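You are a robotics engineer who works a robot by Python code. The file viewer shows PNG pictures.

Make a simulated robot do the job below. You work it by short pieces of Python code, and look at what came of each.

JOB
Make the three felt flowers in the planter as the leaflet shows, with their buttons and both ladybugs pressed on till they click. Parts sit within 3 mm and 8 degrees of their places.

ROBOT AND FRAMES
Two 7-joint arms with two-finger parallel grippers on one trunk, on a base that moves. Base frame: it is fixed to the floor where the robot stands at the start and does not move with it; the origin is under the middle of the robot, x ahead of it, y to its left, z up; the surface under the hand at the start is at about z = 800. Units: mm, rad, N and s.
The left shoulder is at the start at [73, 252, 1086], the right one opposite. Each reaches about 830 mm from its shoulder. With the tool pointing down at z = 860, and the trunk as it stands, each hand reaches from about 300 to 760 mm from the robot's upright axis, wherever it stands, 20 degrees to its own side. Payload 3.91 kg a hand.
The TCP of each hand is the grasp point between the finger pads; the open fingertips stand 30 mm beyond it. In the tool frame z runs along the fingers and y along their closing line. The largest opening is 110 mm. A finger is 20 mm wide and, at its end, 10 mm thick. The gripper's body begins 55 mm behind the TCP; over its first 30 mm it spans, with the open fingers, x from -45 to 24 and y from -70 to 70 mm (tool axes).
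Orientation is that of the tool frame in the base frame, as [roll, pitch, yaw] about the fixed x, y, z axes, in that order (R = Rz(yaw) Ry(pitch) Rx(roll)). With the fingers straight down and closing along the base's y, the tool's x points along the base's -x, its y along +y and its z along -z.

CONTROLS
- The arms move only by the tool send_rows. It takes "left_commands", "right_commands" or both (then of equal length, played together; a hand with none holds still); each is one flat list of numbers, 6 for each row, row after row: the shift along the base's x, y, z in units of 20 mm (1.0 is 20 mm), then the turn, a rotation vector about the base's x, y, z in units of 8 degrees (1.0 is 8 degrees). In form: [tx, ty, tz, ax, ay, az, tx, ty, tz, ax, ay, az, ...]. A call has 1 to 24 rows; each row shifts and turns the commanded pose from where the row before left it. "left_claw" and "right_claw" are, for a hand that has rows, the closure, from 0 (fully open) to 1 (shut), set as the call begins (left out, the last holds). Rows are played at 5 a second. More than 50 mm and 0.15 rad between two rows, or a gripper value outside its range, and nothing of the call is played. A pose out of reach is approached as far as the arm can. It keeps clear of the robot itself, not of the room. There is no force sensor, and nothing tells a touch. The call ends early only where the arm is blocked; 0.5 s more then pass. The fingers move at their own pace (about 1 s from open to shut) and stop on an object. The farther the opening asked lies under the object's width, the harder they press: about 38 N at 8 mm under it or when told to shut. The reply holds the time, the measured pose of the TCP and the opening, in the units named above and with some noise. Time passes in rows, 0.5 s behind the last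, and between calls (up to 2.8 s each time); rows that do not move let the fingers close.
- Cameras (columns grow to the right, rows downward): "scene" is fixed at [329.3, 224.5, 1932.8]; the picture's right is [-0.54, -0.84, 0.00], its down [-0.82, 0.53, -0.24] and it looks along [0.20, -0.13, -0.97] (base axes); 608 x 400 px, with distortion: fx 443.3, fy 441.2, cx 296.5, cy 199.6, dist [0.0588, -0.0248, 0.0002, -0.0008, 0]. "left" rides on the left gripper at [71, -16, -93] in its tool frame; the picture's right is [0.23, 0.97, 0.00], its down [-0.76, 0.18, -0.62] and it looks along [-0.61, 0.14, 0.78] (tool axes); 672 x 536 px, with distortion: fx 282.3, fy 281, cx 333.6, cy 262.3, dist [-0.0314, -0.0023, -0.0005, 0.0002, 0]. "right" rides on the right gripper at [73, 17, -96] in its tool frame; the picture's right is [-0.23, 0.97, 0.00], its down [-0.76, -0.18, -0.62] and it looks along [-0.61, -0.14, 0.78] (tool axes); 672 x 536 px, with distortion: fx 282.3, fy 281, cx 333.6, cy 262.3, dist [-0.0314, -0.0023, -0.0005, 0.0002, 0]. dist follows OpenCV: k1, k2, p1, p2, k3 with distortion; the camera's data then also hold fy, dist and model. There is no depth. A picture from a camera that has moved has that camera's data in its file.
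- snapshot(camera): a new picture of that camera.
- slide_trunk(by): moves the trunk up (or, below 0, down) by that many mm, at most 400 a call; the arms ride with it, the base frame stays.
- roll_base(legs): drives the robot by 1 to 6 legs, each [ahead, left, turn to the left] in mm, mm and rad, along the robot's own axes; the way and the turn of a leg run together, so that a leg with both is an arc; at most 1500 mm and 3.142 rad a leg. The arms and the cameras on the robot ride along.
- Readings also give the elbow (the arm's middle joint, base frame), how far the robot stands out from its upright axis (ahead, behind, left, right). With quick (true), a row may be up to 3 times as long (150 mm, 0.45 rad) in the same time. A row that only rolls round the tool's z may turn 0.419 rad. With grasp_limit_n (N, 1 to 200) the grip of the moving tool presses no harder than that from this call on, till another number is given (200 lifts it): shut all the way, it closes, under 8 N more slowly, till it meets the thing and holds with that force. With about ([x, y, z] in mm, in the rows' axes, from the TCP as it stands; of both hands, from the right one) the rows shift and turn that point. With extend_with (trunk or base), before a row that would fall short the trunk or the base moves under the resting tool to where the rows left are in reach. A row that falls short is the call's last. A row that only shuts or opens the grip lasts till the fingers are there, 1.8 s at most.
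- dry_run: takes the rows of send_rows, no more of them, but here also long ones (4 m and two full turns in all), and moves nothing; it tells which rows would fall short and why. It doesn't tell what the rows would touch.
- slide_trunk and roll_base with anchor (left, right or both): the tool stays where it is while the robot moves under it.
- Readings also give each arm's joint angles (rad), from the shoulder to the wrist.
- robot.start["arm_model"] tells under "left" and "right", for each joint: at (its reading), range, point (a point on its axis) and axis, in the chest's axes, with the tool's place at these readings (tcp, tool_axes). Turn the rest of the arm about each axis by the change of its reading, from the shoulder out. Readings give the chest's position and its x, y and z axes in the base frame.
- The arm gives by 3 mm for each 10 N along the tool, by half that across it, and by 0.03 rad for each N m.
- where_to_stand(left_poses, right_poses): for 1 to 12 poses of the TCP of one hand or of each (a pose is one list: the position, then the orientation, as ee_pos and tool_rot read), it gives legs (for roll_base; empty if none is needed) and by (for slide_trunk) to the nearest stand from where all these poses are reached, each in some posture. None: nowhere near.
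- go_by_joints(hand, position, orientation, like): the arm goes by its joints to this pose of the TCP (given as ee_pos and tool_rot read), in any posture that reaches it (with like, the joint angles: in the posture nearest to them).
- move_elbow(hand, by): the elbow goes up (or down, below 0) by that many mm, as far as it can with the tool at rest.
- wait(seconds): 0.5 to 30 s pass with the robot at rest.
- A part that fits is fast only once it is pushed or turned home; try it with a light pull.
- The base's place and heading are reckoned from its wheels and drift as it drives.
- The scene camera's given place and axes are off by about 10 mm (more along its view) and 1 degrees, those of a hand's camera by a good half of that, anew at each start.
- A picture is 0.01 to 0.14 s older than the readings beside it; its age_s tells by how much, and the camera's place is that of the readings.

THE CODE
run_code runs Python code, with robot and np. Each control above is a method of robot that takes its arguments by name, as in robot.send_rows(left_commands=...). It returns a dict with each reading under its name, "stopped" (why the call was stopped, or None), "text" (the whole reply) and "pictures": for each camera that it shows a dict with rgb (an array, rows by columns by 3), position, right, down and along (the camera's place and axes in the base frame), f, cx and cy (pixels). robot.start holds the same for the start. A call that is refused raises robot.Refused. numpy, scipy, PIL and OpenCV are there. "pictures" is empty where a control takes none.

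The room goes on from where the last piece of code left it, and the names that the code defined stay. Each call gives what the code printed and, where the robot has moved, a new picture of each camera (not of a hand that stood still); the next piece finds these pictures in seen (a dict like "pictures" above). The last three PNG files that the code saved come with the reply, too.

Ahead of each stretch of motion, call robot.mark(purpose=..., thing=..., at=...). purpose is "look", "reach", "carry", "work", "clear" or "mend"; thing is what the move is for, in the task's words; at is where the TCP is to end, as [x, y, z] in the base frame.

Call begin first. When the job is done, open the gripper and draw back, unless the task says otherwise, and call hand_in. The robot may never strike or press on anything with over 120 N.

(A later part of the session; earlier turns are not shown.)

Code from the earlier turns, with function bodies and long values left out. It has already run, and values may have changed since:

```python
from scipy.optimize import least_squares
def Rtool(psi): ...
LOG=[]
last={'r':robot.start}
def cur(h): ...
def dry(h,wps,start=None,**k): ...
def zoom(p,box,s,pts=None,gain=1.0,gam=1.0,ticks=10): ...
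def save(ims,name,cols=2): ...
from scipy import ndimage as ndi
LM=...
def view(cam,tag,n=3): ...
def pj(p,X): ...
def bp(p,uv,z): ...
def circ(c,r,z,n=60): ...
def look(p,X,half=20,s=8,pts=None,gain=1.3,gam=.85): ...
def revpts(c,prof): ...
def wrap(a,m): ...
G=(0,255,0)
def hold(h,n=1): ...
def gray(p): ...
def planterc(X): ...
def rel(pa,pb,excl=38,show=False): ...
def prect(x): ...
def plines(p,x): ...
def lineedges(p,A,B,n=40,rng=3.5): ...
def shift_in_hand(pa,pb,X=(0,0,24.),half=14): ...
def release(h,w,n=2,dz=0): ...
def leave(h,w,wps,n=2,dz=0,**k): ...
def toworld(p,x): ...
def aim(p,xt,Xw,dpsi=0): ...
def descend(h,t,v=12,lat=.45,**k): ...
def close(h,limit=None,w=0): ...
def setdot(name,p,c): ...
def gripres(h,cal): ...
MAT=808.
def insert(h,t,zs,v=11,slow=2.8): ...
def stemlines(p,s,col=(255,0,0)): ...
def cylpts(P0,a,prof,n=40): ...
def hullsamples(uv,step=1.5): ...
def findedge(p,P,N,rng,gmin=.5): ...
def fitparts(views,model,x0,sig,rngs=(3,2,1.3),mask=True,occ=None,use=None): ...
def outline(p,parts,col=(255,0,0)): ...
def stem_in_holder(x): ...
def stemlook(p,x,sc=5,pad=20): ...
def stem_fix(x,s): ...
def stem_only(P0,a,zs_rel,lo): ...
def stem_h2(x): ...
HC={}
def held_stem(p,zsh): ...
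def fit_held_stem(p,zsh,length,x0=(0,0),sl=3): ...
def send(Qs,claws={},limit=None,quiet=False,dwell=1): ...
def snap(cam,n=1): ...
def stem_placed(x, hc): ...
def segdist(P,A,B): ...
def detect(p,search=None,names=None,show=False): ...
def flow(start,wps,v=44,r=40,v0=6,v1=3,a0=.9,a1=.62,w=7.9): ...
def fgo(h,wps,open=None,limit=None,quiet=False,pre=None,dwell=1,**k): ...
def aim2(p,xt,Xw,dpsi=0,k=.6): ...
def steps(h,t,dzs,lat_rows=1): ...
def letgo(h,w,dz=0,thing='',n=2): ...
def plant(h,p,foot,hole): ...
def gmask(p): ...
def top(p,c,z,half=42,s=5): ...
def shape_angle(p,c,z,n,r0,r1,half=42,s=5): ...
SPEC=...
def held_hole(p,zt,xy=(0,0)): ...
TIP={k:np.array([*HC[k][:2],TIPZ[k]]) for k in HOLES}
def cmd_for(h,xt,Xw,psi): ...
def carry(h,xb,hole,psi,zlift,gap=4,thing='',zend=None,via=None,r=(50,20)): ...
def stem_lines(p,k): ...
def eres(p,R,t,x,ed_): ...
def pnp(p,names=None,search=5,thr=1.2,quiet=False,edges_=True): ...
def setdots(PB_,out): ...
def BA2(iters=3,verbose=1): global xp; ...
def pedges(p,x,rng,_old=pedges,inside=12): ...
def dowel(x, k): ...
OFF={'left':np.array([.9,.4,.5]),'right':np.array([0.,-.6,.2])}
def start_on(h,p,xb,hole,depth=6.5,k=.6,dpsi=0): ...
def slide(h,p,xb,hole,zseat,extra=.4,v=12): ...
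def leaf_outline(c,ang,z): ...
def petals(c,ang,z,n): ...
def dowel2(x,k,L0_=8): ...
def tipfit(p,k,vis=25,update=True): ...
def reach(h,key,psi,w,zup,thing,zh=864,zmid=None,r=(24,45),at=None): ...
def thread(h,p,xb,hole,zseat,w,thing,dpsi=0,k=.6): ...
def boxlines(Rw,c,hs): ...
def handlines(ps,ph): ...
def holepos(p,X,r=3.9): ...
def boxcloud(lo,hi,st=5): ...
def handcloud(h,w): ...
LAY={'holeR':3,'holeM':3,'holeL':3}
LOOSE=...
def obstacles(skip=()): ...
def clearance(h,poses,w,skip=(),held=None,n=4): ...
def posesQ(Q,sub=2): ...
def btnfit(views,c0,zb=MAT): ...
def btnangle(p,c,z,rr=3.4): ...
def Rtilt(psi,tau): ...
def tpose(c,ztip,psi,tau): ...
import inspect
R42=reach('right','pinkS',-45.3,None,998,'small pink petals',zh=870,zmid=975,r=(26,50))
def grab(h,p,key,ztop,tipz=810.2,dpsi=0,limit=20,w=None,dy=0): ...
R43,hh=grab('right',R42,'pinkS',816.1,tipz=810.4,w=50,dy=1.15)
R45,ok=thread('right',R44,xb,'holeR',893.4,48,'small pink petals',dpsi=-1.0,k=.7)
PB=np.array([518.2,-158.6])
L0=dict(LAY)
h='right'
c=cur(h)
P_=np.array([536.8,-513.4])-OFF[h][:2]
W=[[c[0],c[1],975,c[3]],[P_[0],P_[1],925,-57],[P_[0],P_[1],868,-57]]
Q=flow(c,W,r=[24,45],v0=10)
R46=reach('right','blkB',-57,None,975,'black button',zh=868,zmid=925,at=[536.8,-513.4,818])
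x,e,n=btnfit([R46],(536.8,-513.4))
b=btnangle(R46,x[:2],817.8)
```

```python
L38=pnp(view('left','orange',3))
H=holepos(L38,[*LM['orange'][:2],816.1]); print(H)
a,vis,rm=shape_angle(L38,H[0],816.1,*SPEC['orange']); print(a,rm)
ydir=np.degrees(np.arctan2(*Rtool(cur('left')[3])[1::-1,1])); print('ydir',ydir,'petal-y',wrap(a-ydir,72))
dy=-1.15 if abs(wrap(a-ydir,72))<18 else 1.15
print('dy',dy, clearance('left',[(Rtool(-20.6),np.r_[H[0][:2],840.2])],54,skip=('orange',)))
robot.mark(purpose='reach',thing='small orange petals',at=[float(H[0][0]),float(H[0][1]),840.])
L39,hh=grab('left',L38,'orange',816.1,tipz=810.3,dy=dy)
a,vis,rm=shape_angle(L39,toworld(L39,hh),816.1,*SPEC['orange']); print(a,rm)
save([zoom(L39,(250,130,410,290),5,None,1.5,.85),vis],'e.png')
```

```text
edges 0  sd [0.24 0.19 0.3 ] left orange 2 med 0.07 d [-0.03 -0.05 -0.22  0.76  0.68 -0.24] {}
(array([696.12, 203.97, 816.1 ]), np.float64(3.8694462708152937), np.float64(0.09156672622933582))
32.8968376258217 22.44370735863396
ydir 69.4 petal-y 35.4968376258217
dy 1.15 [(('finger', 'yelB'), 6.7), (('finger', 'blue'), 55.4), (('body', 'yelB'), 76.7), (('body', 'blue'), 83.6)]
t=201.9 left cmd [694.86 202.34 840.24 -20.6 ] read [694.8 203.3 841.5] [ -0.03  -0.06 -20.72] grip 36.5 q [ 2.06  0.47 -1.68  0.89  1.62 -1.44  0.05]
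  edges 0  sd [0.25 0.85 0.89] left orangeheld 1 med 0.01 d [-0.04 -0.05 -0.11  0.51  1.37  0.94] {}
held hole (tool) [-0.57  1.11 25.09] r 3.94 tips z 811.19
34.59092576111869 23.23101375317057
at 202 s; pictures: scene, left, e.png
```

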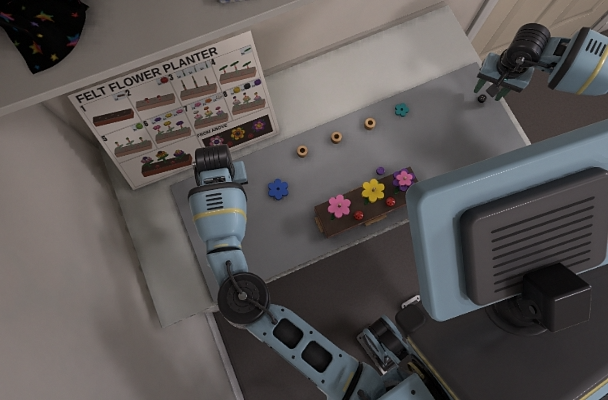

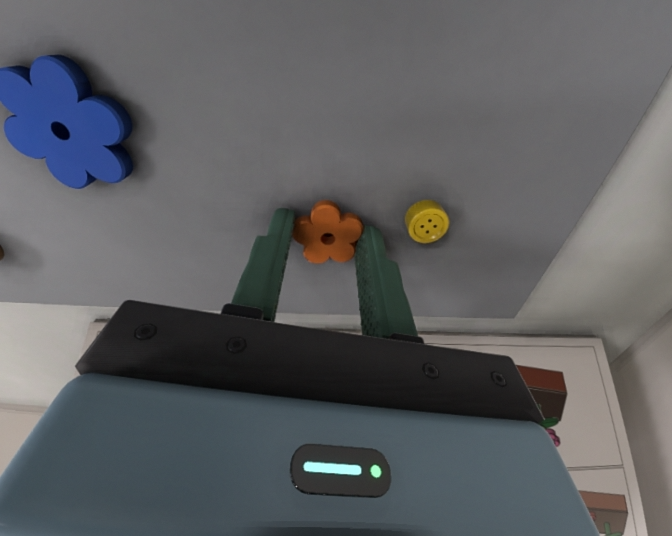

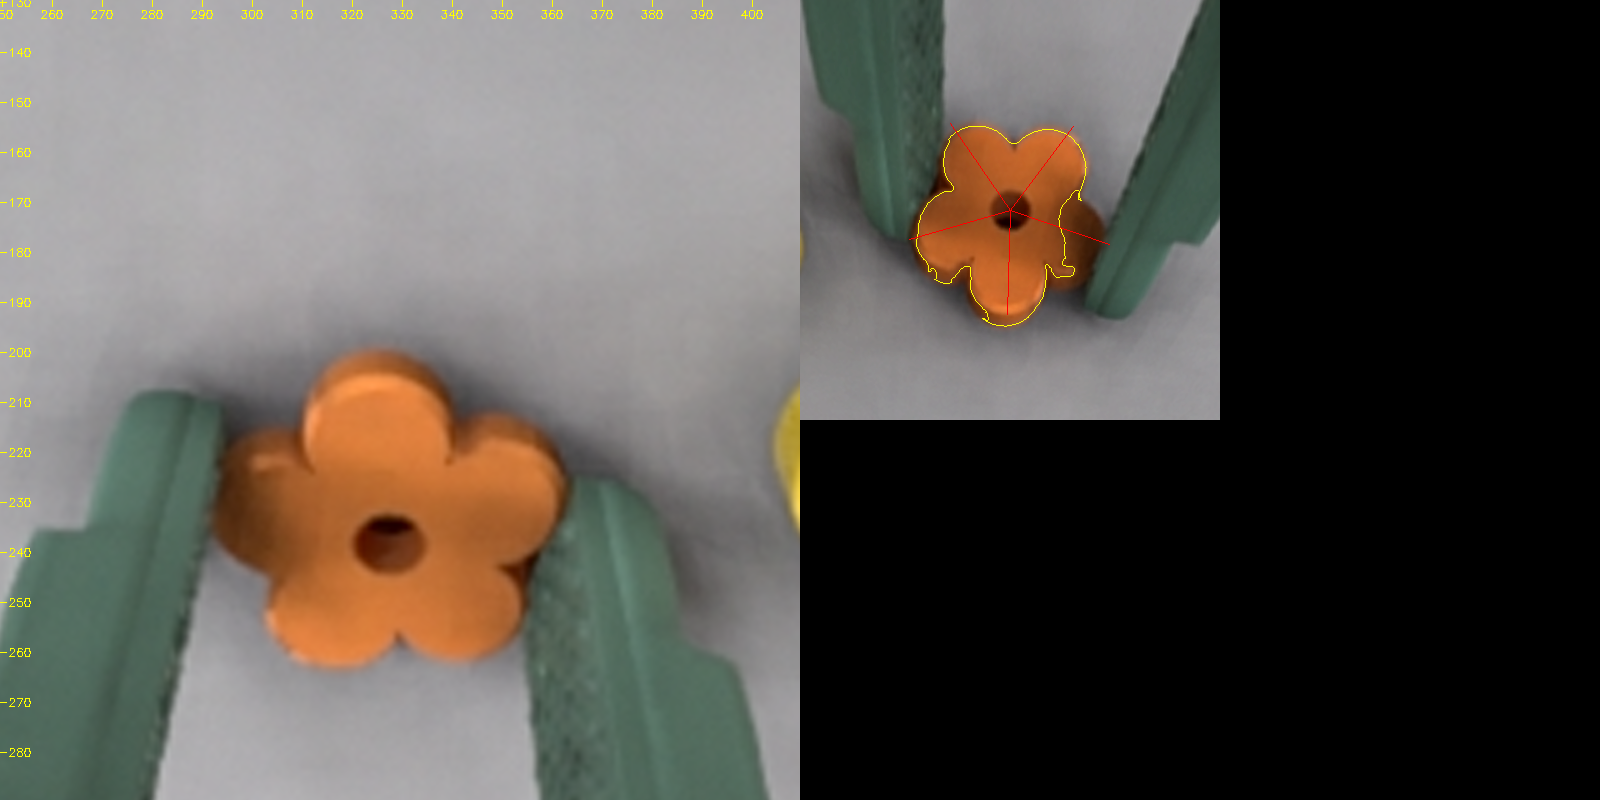

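```python
LOOSE.pop('orange',None)
xb=hh+[0,0,8]; psi=-9.6; h='left'; c=cur(h); t=cmd_for(h,xb,TIP['holeM']+[0,0,4],psi)
a=c.copy(); a[2]=975; b=t.copy(); b[2]=max(975,t[2]+24)
Q=flow(c,[a,b,t],r=[60,20],v0=7)
cl=clearance(h,posesQ(Q[2:-3]),38,held=20.3,n=4); print(cl,t); assert cl[0][1]>10
carry('left',xb,'holeM',psi,975,gap=4,thing='small orange petals',zend=921.5+33,r=(60,20))
L40=pnp(view('left','orange over',3))
hh2,rr=held_hole(L40,hh[2],hh[:2]); print('held',hh2,rr)
F=toworld(L40,xb); print('underside',F,'tip',TIP['holeM'])
a,vis,rm=shape_angle(L40,toworld(L40,hh),toworld(L40,hh)[2],*SPEC['orange']); print(a,rm)
save([zoom(L40,(250,140,410,300),5,[(pj(L40,TIP['holeM']),(255,0,0)),(pj(L40,F),(0,255,0))],1.5,.85),vis],'f.png')
```

```text
[(('held', 'holeM dowel'), 26.9), (('finger', 'holeM dowel'), 28.0), (('finger', 'yelB'), 30.5), (('held', 'yelB'), 36.0)] [469.04 -81.31 974.19  -9.6 ]
t=205.4 left cmd [469.04 -81.31 974.19  -9.6 ] read [469.  -81.4 974.9] [-0.15  0.17 -9.43] grip 36.5 q [ 2.34  0.24 -1.59  1.74  1.8  -1.57  1.33]
  edges 53 0.1 sd [0.22 0.17 0.18] left orange over 16 med 0.13 d [-0.18 -0.01 -0.11  0.52  0.33  1.97] {}
held [-0.56  1.1  25.09] 3.9489955479890892
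underside [470.31 -80.09 943.06] tip [470.69 -79.92 937.6 ]
-25.24822435352018 41.23348154109715
at 205 s; pictures: scene, left, f.png
```

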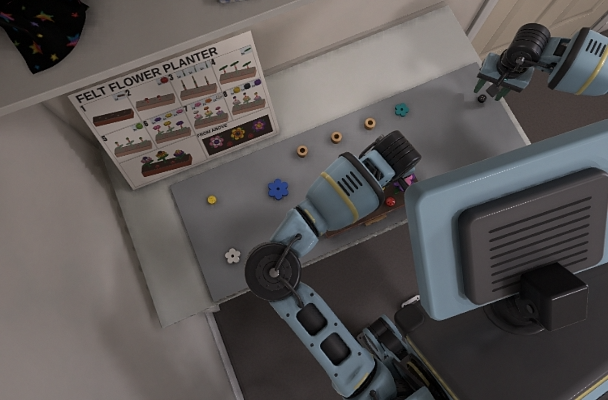

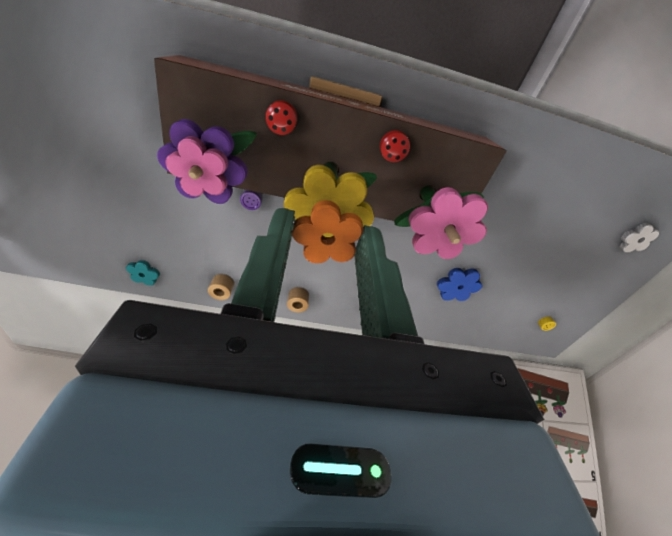

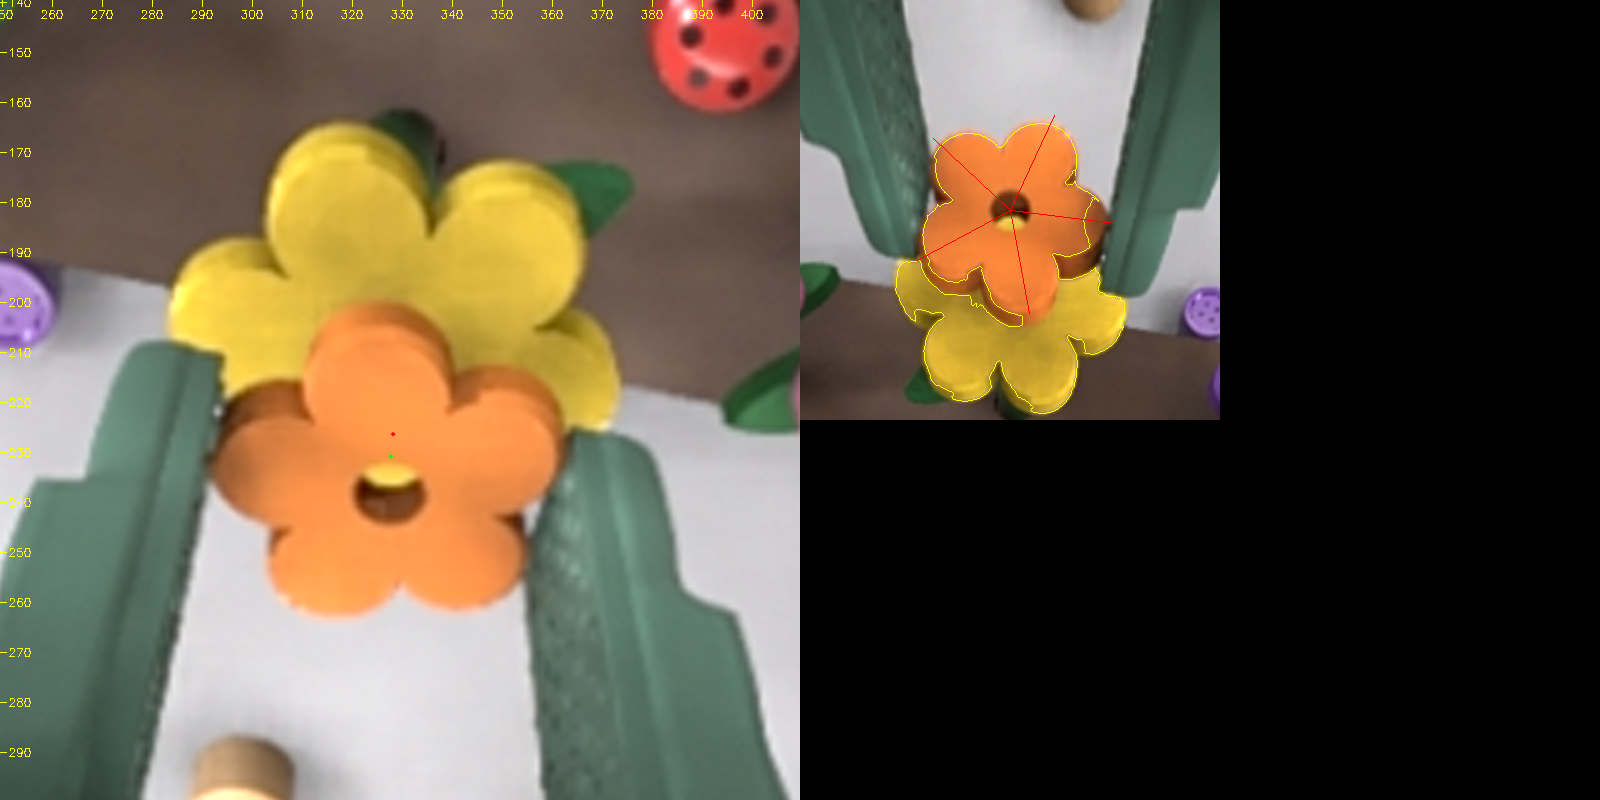

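```python
L41,ok=thread('left',L40,xb,'holeM',921.4,50,'small orange petals',dpsi=0,k=.7); print(ok)
X=np.r_[HC['holeM'][:2],929.3]
pts=[(pj(L41,TIP['holeM']),(255,0,0)),(pj(L41,circ(X,3.9,929.3)),(0,255,0),1)]
save([zoom(L41,(250,140,410,300),5,pts,1.2,.85),top(L41,X,929.3,32,8)],'g.png')
```

```text
t=206.7 left cmd [469.3  -81.16 962.22  -9.6 ] read [468.6 -81.2 962.8] [-0.15  0.17 -9.49] grip 36.5 q [ 2.32  0.25 -1.62  1.75  1.77 -1.54  1.33]
  edges 46 0.11 sd [0.21 0.16 0.17] left on 16 med 0.13 d [-0.12  0.09  0.1  -0.24  1.18  1.76] {}
underside [469.75 -79.06 930.9 ] tip [470.69 -79.92 937.6 ] depth 6.7
shift in hand px [-0.32  1.47]
t=207.8 left cmd [469.81 -81.67 952.33  -9.6 ] read [470.  -80.6 954. ] [-0.15  0.06 -9.49] grip 36.5 q [ 2.3   0.24 -1.62  1.75  1.76 -1.53  1.33]
  edges 43 0.11 sd [0.16 0.14 0.15] left seat 15 med 0.11 d [-0.15  0.01  0.12  0.95  0.72  2.15] {}
underside [471.5  -80.04 921.39] seat 921.4
  edges 42 0.12 sd [0.16 0.13 0.15] left free 15 med 0.09 d [-0.14  0.01  0.08  0.49  0.69  1.04] {}
True
at 209 s; pictures: scene, left, g.png
```

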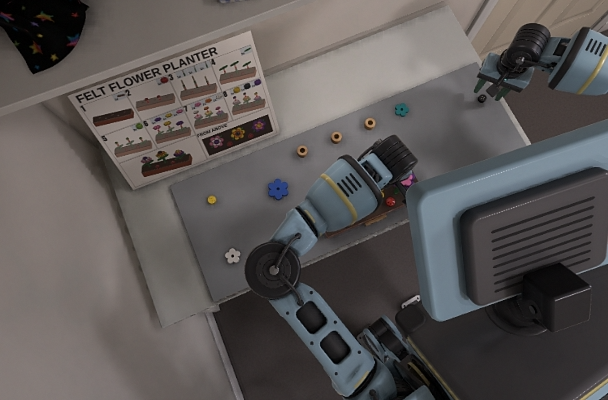

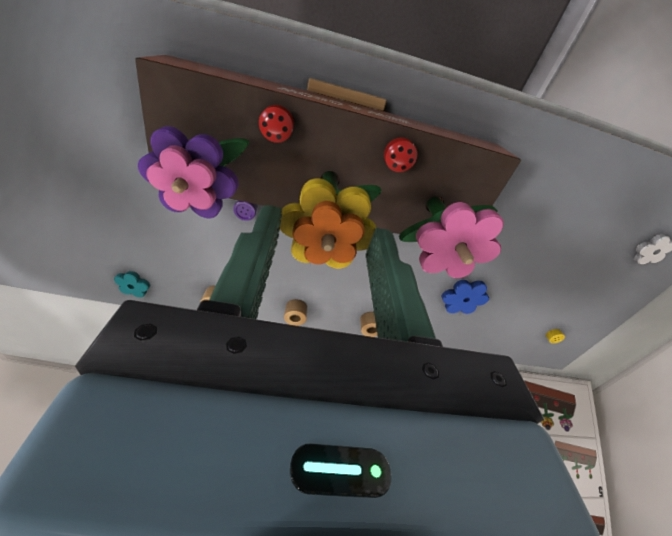

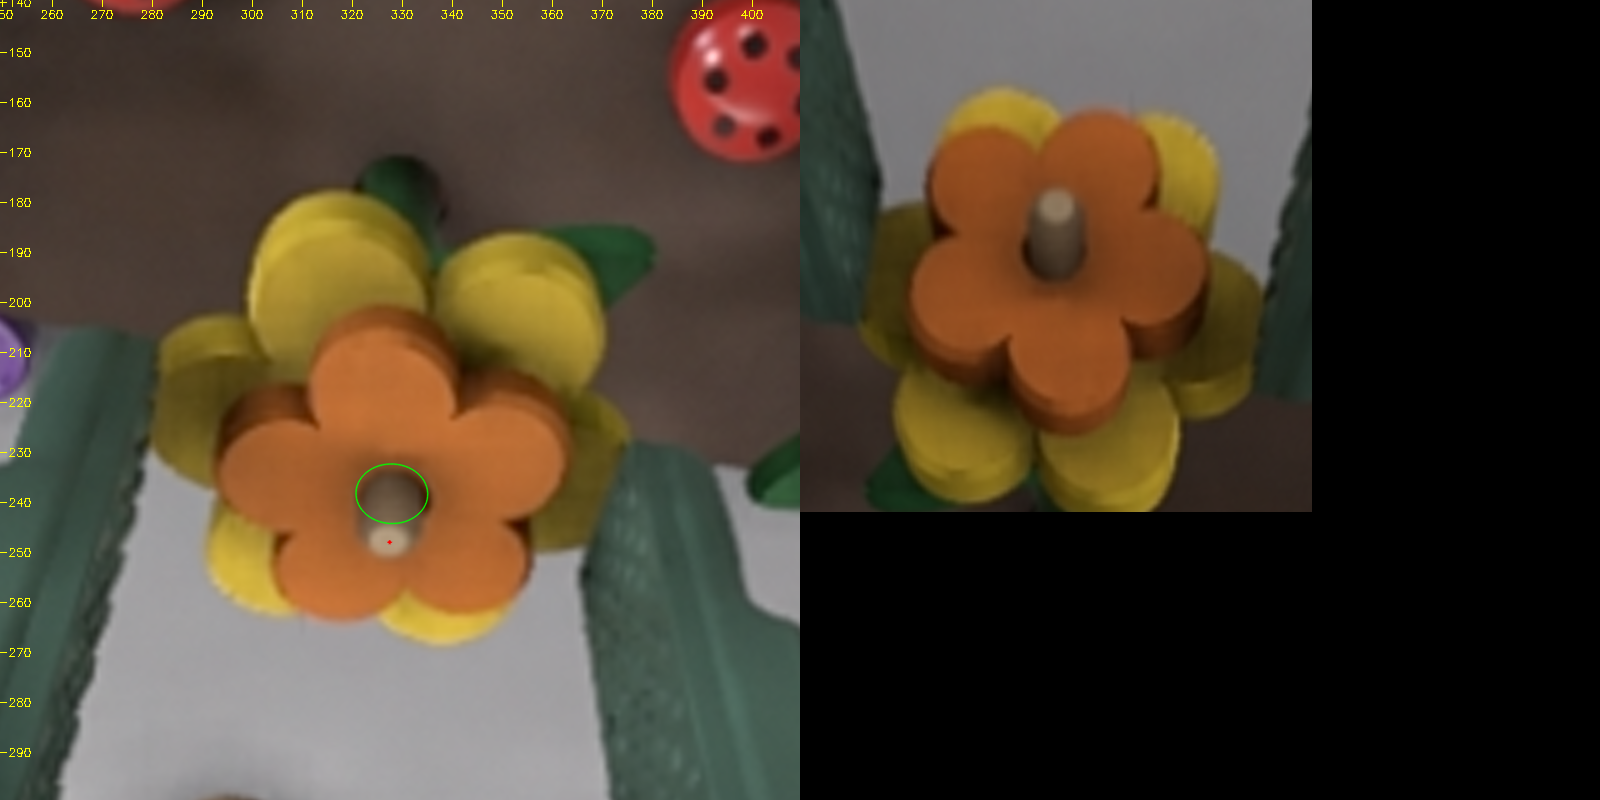

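```python
LAY['holeM']=5
prev=None
for e in LOG:
    c=e['cmd']['left']; el=np.array(e['r']['left_elbow'])
    if prev is None or np.linalg.norm(c[:3]-prev[:3])>40: print(c.round(0),el,round(el[:2]@[.17,.985]))
    prev=c
h='left'; c=cur(h); P_=LM['white'][:2]-OFF[h][:2]
W=[[c[0],c[1],1000,c[3]],[P_[0],P_[1],940,-5.6],[P_[0],P_[1],866,-5.6]]
Q=flow(c,W,r=[24,45],v0=10); print(len(Q),clearance(h,posesQ(Q[1:]),50,skip=('white',),n=5)); print(dry(h,W))
```

```text
[ 640.  100. 1015.    0.] [ 402.   286.8 1159.2] 351
[682. 108. 868.   0.] [ 415.2  264.2 1083.9] 331
[657. 171. 838.   0.] [ 395.7  321.6 1075.9] 384
[ 431. -119.  912.   12.] [ 422.8  189.4 1136.7] 258
[620. 166. 866.  -5.] [ 374.3  353.2 1096.2] 412
[446. -31. 913.  19.] [ 408.1  273.8 1135.6] 339
[674. -14. 932.   0.] [ 429.1  170.2 1112.6] 241
[674. -15. 864.   0.] [ 430.2  167.4 1082. ] 238
[ 454. -167.  928.    0.] [ 425.2  136.7 1134.7] 207
[552. 205. 950. -20.] [ 324.1  414.7 1123.5] 464
[549. 146. 864. -20.] [ 355.8  383.9 1092.3] 439
[484.   7. 958. -66.] [ 398.1  301.7 1134. ] 365
[484.   7. 905. -65.] [ 403.1  302.  1106.7] 366
[631.   1. 872.  -8.] [ 424.3  228.3 1092.3] 297
[483.   8. 960.  -8.] [ 394.1  306.4 1145.1] 369
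[695. 203. 868. -21.] [ 404.   301.5 1079.9] 366
[469. -81. 974. -10.] [ 416.7  222.4 1158.1] 290
16 [(('finger', 'holeM small'), 8.6), (('finger', 'holeM big'), 16.1), (('finger', 'holeM dowel'), 19.7), (('finger', 'holeL dowel'), 26.3), (('finger', 'holeM bead'), 28.0)]
every row is in reach
at 209 s; pictures: scene
```

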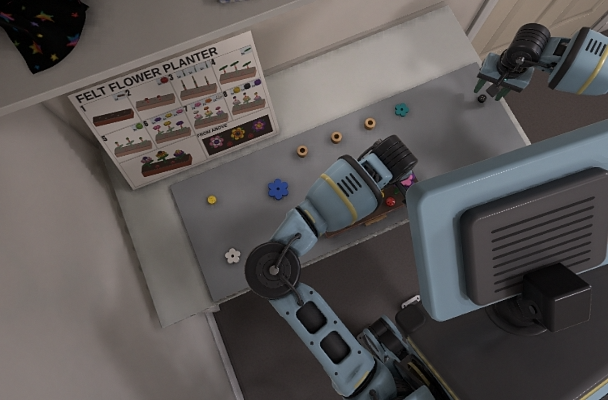

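```python
L42=reach('left','white',-5.6,None,1000,'small white petals',zh=866,zmid=940)
print(last['r']['left_elbow'])
H=holepos(L42,[*LM['white'][:2],816.1]); print(H)
a,vis,rm=shape_angle(L42,H[0],816.1,*SPEC['white']); print(a,rm)
ydir=np.degrees(np.arctan2(*Rtool(cur('left')[3])[1::-1,1])); print('ydir',ydir,'petal-y',wrap(a-ydir,72))
save([zoom(L42,(250,140,410,300),4,[(pj(L42,petals(H[0],-23.6,816.1,5)),(255,0,0),1)],1.2,.85),vis],'h.png')
```

```text
t=211.8 left cmd [536.6  287.83 866.    -5.6 ] read [536.  288.1 866.2] [ 0.03 -0.11 -5.76] grip 50.6 q [ 2.11  1.08 -1.68  1.74  1.55 -1.47  0.56]
  edges 0  sd [0.33 0.19 0.53] left white 2 med 0.04 d [-0.01 -0.14 -0.11  1.12  0.57  1.76] {}
[279.0, 451.8, 1087.5]
(array([537.62, 288.32, 816.1 ]), np.float64(3.866351289190684), np.float64(0.08826932629230555))
-23.572484237350537 20.522183119736557
ydir 84.4 petal-y -35.97248423735054
at 212 s; pictures: scene, left, h.png
```

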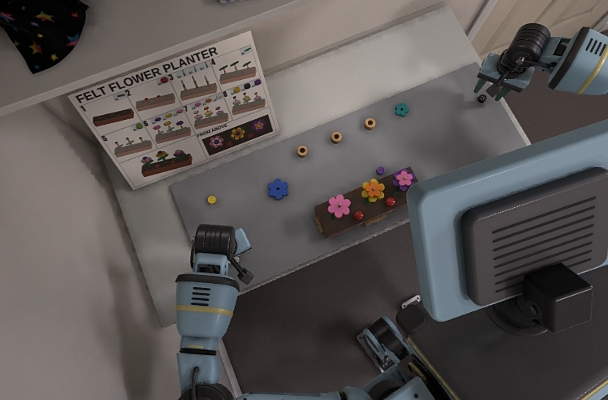

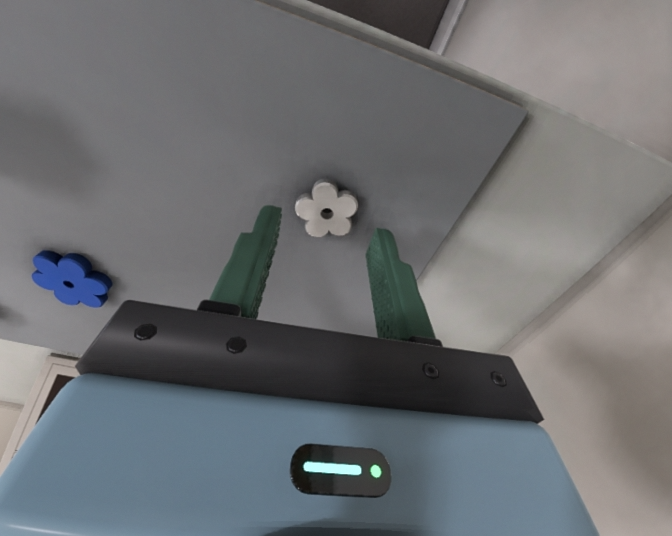

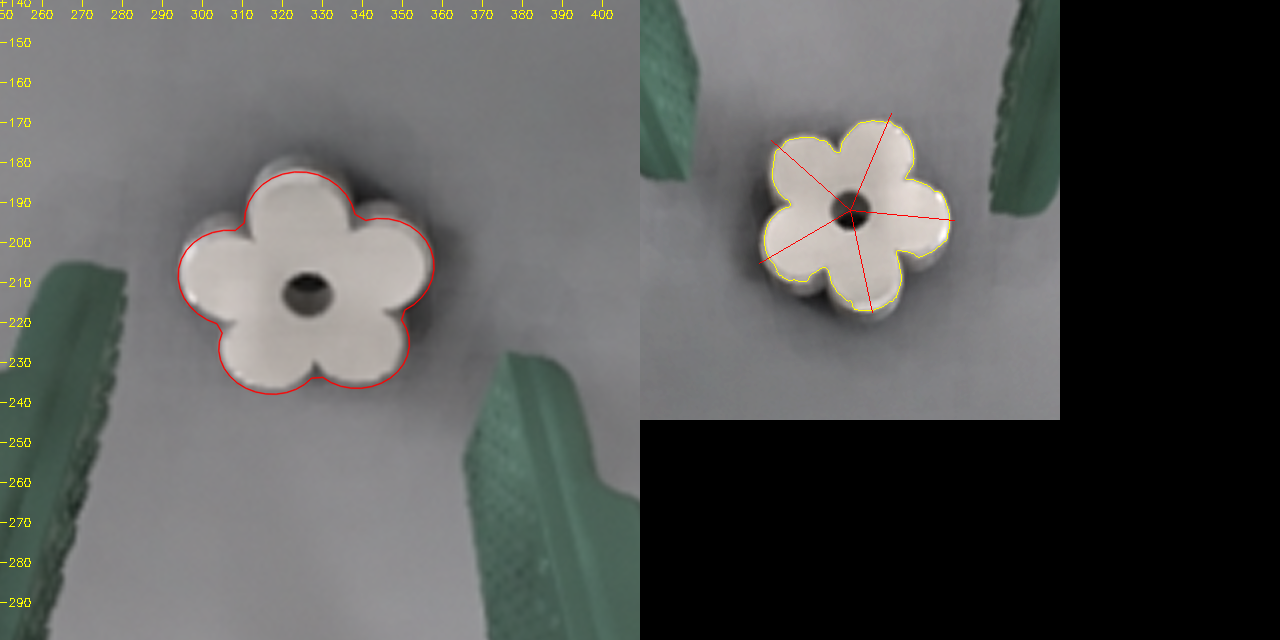

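```python
L43,hh=grab('left',L42,'white',816.1,tipz=810.6,dy=1.15)
w_=last['r']['left_grip_width']; assert 35<w_<38.5 and abs(hh[0])<1.5 and abs(hh[1]-1.1)<.8
LOOSE.pop('white',None)
xb=hh+[0,0,8]; psi=-9.6; h='left'; c=cur(h); t=cmd_for(h,xb,TIP['holeL']+[0,0,4],psi)
a=c.copy(); a[2]=955; b=t.copy(); b[2]=max(955,t[2]+24)
Q=flow(c,[a,b,t],r=[60,20],v0=7)
cl=clearance(h,posesQ(Q[2:-3]),38,held=20.3,n=4); print(cl,t); assert cl[0][1]>10
print(clearance(h,[(Rtool(psi),np.r_[t[:2],907.5+32])],50,skip=('holeL',),n=4))
carry('left',xb,'holeL',psi,955,gap=4,thing='small white petals',zend=907.5+33,r=(60,20))
L44=pnp(view('left','white over',3))
hh2,rr=held_hole(L44,hh[2],hh[:2]); print('held',hh2,rr)
F=toworld(L44,xb); print('underside',F,'tip',TIP['holeL']); T_=toworld(L44,hh)
save([zoom(L44,(250,140,410,300),5,[(pj(L44,TIP['holeL']),(255,0,0)),(pj(L44,F),(0,255,0)),(pj(L44,petals(T_,-27.6,T_[2],5)),(255,0,0),1)],1.0,1)],'i.png')
```

```text
t=214.0 left cmd [536.41 286.68 839.35  -5.6 ] read [537.7 288.1 839.6] [ 0.03 -0.23 -5.76] grip 36.6 q [ 2.09  1.07 -1.73  1.73  1.53 -1.4   0.56]
  edges 0  sd [0.77 0.85 0.69] left whiteheld 1 med 0.02 d [-0.01 -0.24 -0.17  1.23  1.    0.82] {}
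held hole (tool) [-0.    1.05 24.06] r 3.91 tips z 810.16
[(('held', 'holeL dowel'), 25.2), (('finger', 'holeL dowel'), 26.2), (('finger', 'holeL big'), 39.4), (('held', 'holeL big'), 40.0)] [483.73   5.3  959.16  -9.6 ]
[(('finger', 'holeM big'), 16.0), (('finger', 'holeM small'), 22.9), (('finger', 'holeM leaf'), 25.7), (('finger', 'holeM bead'), 37.7)]
t=217.2 left cmd [483.73   5.3  959.16  -9.6 ] read [484.5   4.1 960.4] [-0.15  0.34 -9.37] grip 36.6 q [ 2.32  0.48 -1.63  1.87  1.77 -1.56  1.21]
  edges 56 0.11 sd [0.2  0.18 0.25] left white over 12 med 0.15 d [-0.11  0.32  0.19  1.33 -0.64  1.61] {}
held [-0.01  1.04 24.06] 3.903224153027091
underside [485.06   5.63 928.71] tip [484.81   6.73 923.6 ]
at 217 s; pictures: scene, left, i.png
```

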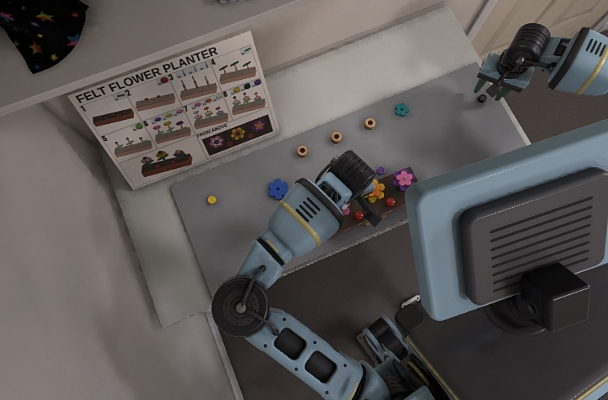

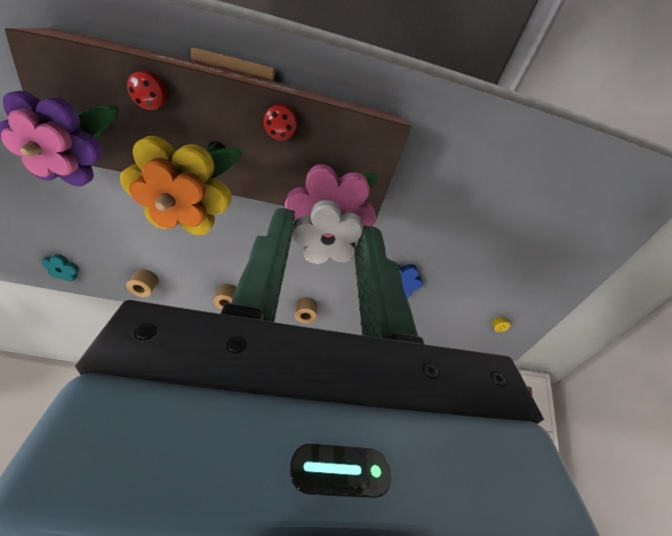

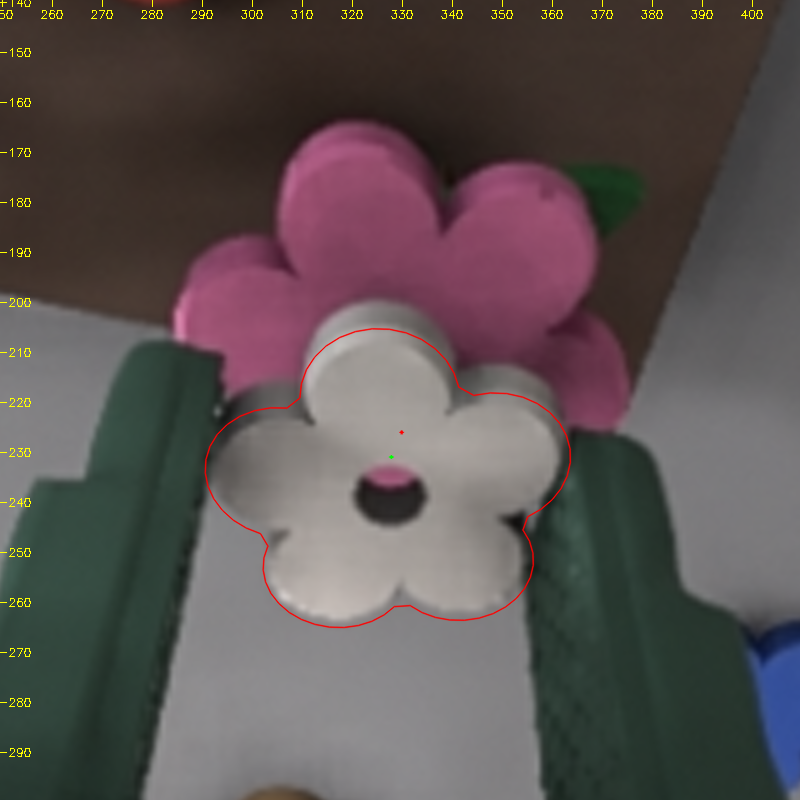

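```python
xb=np.array([-.25,1.07,32.5])
L45,ok=thread('left',L44,xb,'holeL',907.3,50,'small white petals',dpsi=0,k=.65); print(ok)
X=np.r_[HC['holeL'][:2],915.3]
pts=[(pj(L45,TIP['holeL']),(255,0,0)),(pj(L45,circ(X,3.9,915.3)),(0,255,0),1),(pj(L45,petals(X,-27.6,915.3,5)),(255,0,0),1)]
save([zoom(L45,(250,140,410,300),5,pts,1.2,.85),top(L45,X,915.3,32,8)],'j.png')
```

```text
t=218.5 left cmd [483.39   6.06 947.99  -9.6 ] read [484.1   6.3 949.1] [-0.15  0.34 -9.37] grip 36.6 q [ 2.3   0.49 -1.64  1.88  1.75 -1.54  1.22]
  edges 49 0.14 sd [0.19 0.18 0.26] left on 10 med 0.1 d [-0.09  0.34  0.17  0.55  0.5   1.71] {}
underside [484.17   7.52 917.19] tip [484.81   6.73 923.6 ] depth 6.41
shift in hand px [-0.04 -0.06]
t=219.4 left cmd [483.81   5.62 937.7   -9.6 ] read [484.    5.7 940. ] [-0.15  0.23 -9.37] grip 36.6 q [ 2.29  0.49 -1.65  1.88  1.73 -1.53  1.22]
  edges 47 0.2 sd [0.17 0.17 0.24] left seat 10 med 0.11 d [-0.17  0.26  0.16  0.54  0.64  2.02] {}
underside [484.63   7.18 907.21] seat 907.3
  edges 38 0.1 sd [0.18 0.18 0.25] left free 10 med 0.11 d [-0.22  0.21  0.18  0.67  0.39  0.87] {}
True
at 220 s; pictures: scene, left, j.png
```

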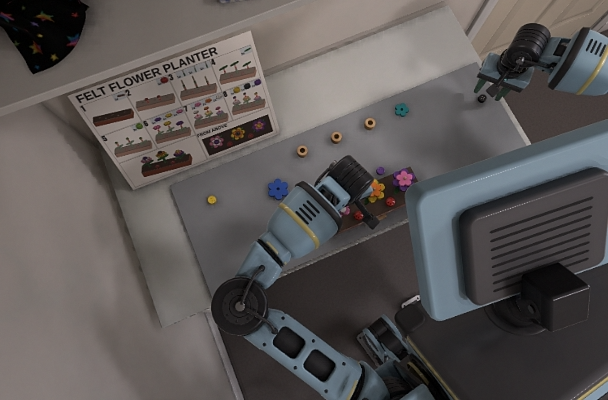

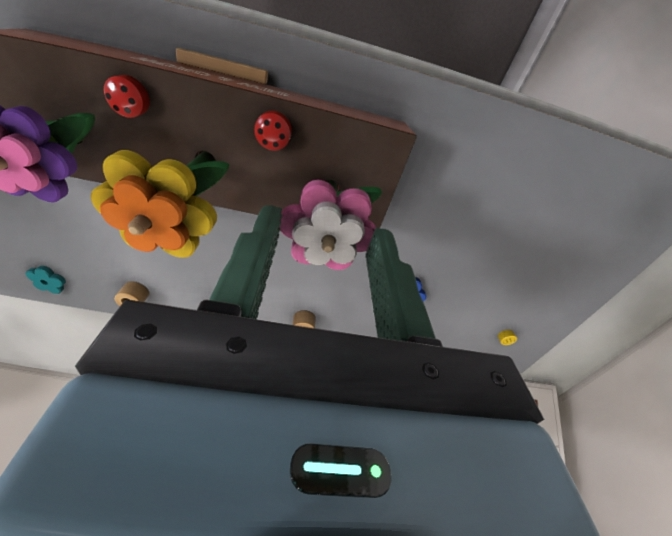

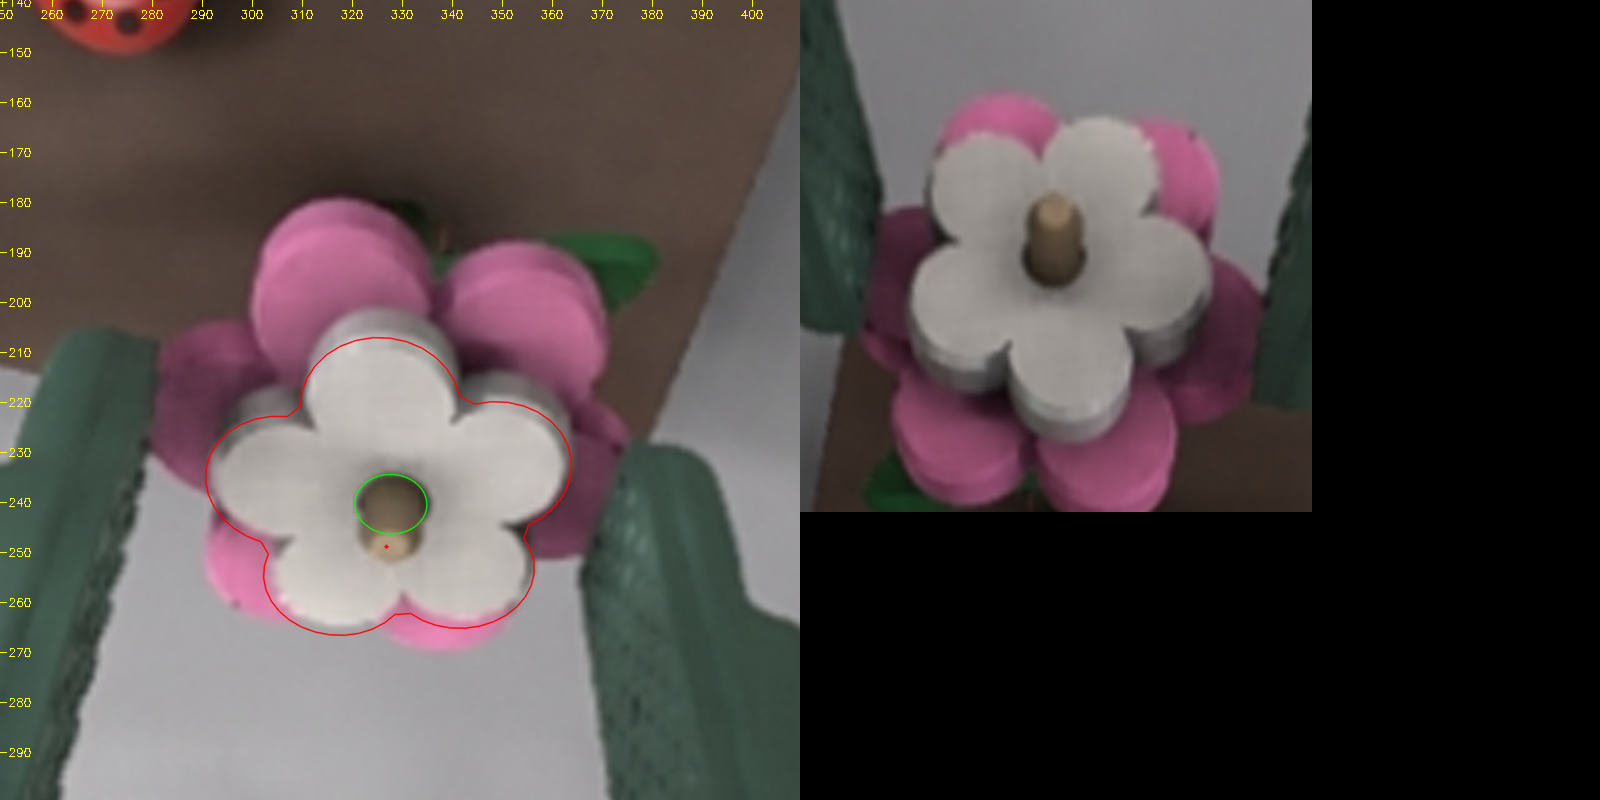

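```python
LAY['holeL']=5
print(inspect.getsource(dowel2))
ims=[]
for p,k in ((R45,'holeR'),(L41,'holeR'),(L44,'holeR'),(L41,'holeM'),(L44,'holeM'),(L45,'holeM'),(L45,'holeL')):
    try:
        o=tipfit(p,k,vis=6,update=False); ims.append(look(p,TIP[k],14,10,[o] if isinstance(o,tuple) else o))
    except Exception as e: print(k,e)
save(ims,'k.png',4)
S=view('scene','s',2)
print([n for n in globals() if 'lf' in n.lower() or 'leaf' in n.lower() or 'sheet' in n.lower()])
print(bp(S,np.array([[135,188.],[278,134],[170,184],[211,200]]),np.array(807.)))
```

```text
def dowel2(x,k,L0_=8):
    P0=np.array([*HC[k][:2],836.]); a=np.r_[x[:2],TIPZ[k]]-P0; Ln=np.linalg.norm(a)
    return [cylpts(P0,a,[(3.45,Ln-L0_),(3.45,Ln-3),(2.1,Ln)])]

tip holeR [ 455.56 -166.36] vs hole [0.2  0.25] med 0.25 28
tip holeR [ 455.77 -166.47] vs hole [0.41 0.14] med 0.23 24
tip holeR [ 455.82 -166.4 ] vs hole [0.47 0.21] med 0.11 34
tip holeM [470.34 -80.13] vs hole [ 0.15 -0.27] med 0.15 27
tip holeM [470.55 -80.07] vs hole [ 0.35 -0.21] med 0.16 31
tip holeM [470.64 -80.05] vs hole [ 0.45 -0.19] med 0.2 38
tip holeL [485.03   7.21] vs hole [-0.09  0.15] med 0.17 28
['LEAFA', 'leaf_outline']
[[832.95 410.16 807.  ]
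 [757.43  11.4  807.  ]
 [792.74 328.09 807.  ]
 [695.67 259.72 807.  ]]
at 220 s; pictures: k.png
```

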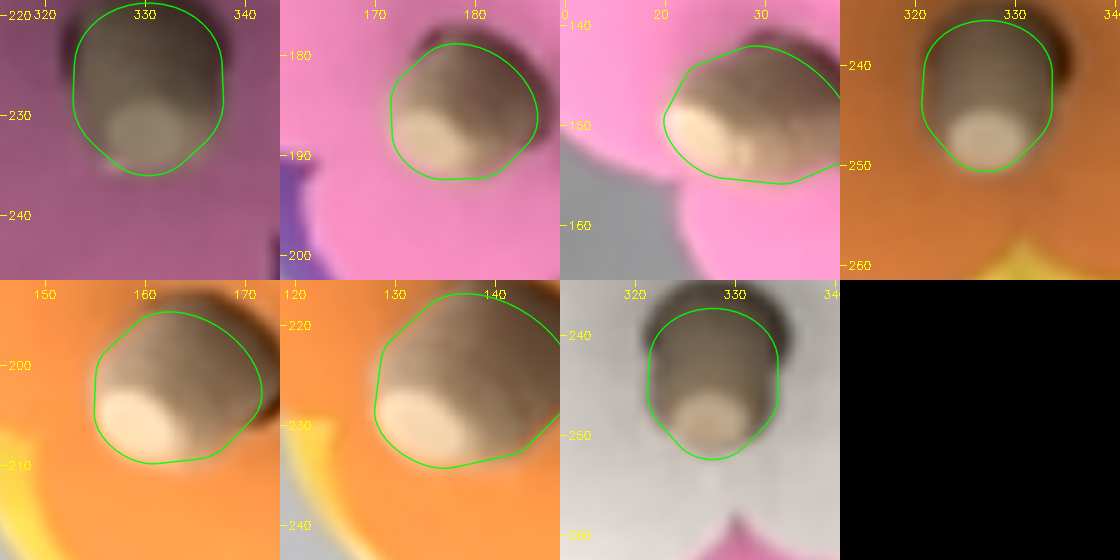

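```python
TIP['holeR'][:2]=[455.75,-166.42]; TIP['holeM'][:2]=[470.5,-80.08]; TIP['holeL'][:2]=[485.03,7.2]
h='left'; c=cur(h); YB=np.array([693.75,257.66,818.5]); P_=YB[:2]-OFF[h][:2]
W=[[c[0],c[1],985,c[3]],[P_[0],P_[1],925,-38],[P_[0],P_[1],864,-38]]
Q=flow(c,W,r=[24,45],v0=10); cl=clearance(h,posesQ(Q[1:]),50,skip=('yelB',),n=5); print(cl); d=dry(h,W); print(d)
assert 'every row' in d and cl[0][1]>6
L46=reach('left','yelB',-38,None,985,'yellow button',zh=864,zmid=925,at=YB)
x,e,n=btnfit([L46],YB[:2]); print('yelB',x,e,n); b=btnangle(L46,x[:2],817.8); print(np.degrees(np.angle(-b[0]))/4,b)
Yx=x
save([top(L46,x[:2],818.3,14,14),look(L46,[x[0],x[1],814],24,8,[outline(L46,[revpts(x,[(x[2],MAT),(x[2],x[3]-.6),(x[2]-.6,x[3])])],G)],gain=1.2)],'l.png')
```

```text
[(('finger', 'holeL small'), 7.4), (('finger', 'holeL big'), 14.7), (('finger', 'holeL dowel'), 19.9), (('finger', 'holeM big'), 22.3), (('finger', 'holeM small'), 26.5)]
every row is in reach
t=223.6 left cmd [692.85 257.26 864.   -38.  ] read [693.2 257.5 865.1] [  0.21  -0.17 -37.91] grip 50.5 q [ 2.07  0.56 -1.63  0.88  1.59 -1.49 -0.34]
  edges 0  sd [0.34 0.73 0.68] left yelB 2 med 0.12 d [ 0.09 -0.25  0.12  0.34  0.3   0.81] {}
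yelB [694.04 257.89  10.39 818.59] 0.09191096530358323 76
-6.635119271040979 (np.complex128(-0.16267975508336968+0.08125267978965496j), np.float64(0.0), np.float64(0.25))
Traceback (most recent call last):
  File "code125", line 10, in <module>
    save([top(L46,x[:2],818.3,14,14),look(L46,[x[0],x[1],814],24,8,[outline(L46,[revpts(x,[(x[2],MAT),(x[2],x[3]-.6),(x[2]-.6,x[3])])],G)],gain=1.2)],'l.png')
                                     ~~~~^^^^^^^^^^^^^^^^^^^^^^^^^^^^^^^^^^^^^^^^^^^^^^^^^^^^^^^^^^^^^^^^^^^^^^^^^^^^^^^^^^^^^^^^^^^^^^^^^^^^^^^^^^^
  File "code19", line 7, in look
    uv=pj(p,X)[0]; return zoom(p,(uv[0]-half,uv[1]-half,uv[0]+half,uv[1]+half),s,pts,gain,gam)
                          ~~~~^^^^^^^^^^^^^^^^^^^^^^^^^^^^^^^^^^^^^^^^^^^^^^^^^^^^^^^^^^^^^^^^
  File "code14", line 18, in zoom
    uv,col=item[0],item[1]; q=(np.atleast_2d(uv)-[x0,y0]+.5)*s-.5
                   ~~~~^^^
IndexError: list index out of range
at 224 s; pictures: scene, left
```

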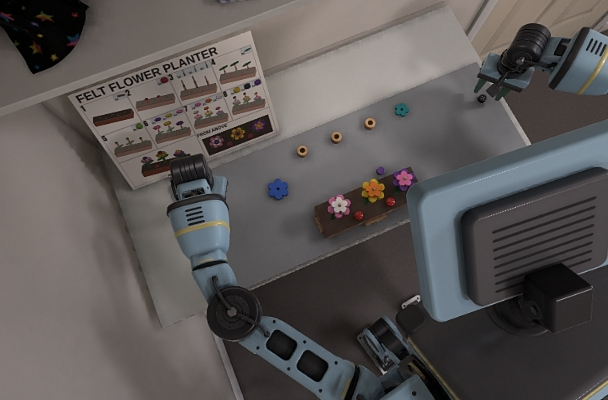

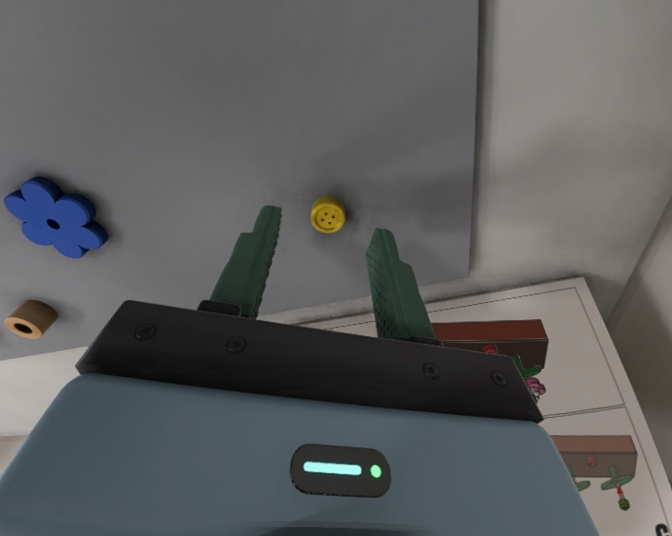

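```python
def dots(p,c,z,bright=False,rr=3.4,rng=2.0):
    """image centres of a button's four holes"""
    g=ndi.gaussian_filter(np.log(p['f32'].sum(2)+20),.5); a=np.radians(np.arange(0,360,3.)); best=None
    for dx in np.arange(-rng,rng+.1,.25):
        for dy in np.arange(-rng,rng+.1,.25):
            uv=pj(p,np.c_[c[0]+dx+rr*np.cos(a),c[1]+dy+rr*np.sin(a),0*a+z]); v=ndi.map_coordinates(g,[uv[:,1],uv[:,0]],order=1); hm=(v*np.exp(4j*a)).mean()
            if best is None or abs(hm)>abs(best[0]): best=(hm,dx,dy)
    ang=np.angle(best[0] if bright else -best[0])/4; c=np.array(c[:2])+best[1:]
    A=ang+np.arange(4)*np.pi/2; U=pj(p,np.c_[c[0]+rr*np.cos(A),c[1]+rr*np.sin(A),np.full(4,z)])
    sc=np.linalg.norm(U[0]-U[2])/(2*rr); sg=.62*sc
    g0=np.log(p['f32'].sum(2)+20); D=(ndi.gaussian_filter(g0,sg)-ndi.gaussian_filter(g0,1.8*sg))*(1 if bright else -1)
    from scipy.optimize import minimize
    x0,y0=(U.mean(0)-20).astype(int); Dl=ndi.spline_filter(D[y0:y0+41,x0:x0+41])
    out=[minimize(lambda u:-ndi.map_coordinates(Dl,[[u[1]-y0],[u[0]-x0]],order=3,prefilter=False)[0],u0,method='Nelder-Mead',options=dict(initial_simplex=[u0,u0+[.4,0],u0+[0,.4]],xatol=.005,fatol=1e-7)).x for u0 in U]
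    return np.array(out)
def dotpose(p,c,z,bright=False,rng=2.0):
    U=dots(p,c,z,bright,rng=rng); X=bp(p,U,z); m=X.mean(0); d=X-m; k=d[:,0]+1j*d[:,1]
    return m,np.degrees(np.angle((k**4).sum()))/4,np.abs(k).mean(),U
def tri(ps,Us):
    s=least_squares(lambda X:np.concatenate([pj(p,X)[0]-U.mean(0) for p,U in zip(ps,Us)]),[600,0,818.] if 0 else bp(ps[0],Us[0].mean(0)[None],818.)[0]); return s.x,s.fun
Us=[]
for p in (L38,L39,L46):
    m,an,rr,U=dotpose(p,YB,818.); Us.append(U); print('yel',m,an,rr)
print(tri([L38,L39,L46],Us))
Us=[]
for p in (R42,R43):
    m,an,rr,U=dotpose(p,PB,818.); Us.append(U); print('pur',m,an,rr)
print(tri([R42,R43],Us))
m,an,rr,U=dotpose(R46,[537.1,-513.4],818.,True); print('blk',m,an,rr)
x=Yx
save([look(L39,[x[0],x[1],814],28,9,[outline(L39,[revpts(x,[(x[2],MAT),(x[2],x[3]-.6),(x[2]-.6,x[3])])],G)[0]],gain=1.2),look(L46,[x[0],x[1],814],28,9,None,gain=1.2),look(R43,[*PB,814],42,6,[(Us[1],(255,0,0))],gain=1.5)],'l.png',3)
```

```text
yel [693.88 257.68 818.  ] -5.730264041573686 3.397950826755521
yel [693.86 258.22 818.  ] -5.9185659883025 3.401709444251256
yel [693.96 258.04 818.  ] -6.401670906232803 3.398650882454511
(array([693.91, 258.02, 817.93]), array([ 0.54, -0.03, -0.44,  0.1 , -0.06, -0.07]))
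pur [ 518.27 -158.7   818.  ] 16.98891916051876 3.4031433469258054
pur [ 518.26 -158.54  818.  ] 16.885709238986966 3.3754400244434914
(array([ 518.34, -158.57,  817.64]), array([ 0.15, -0.21, -0.12,  0.16]))
blk [ 537.13 -513.25  818.  ] -13.519180163409109 3.337956961424762
at 224 s; pictures: l.png
```

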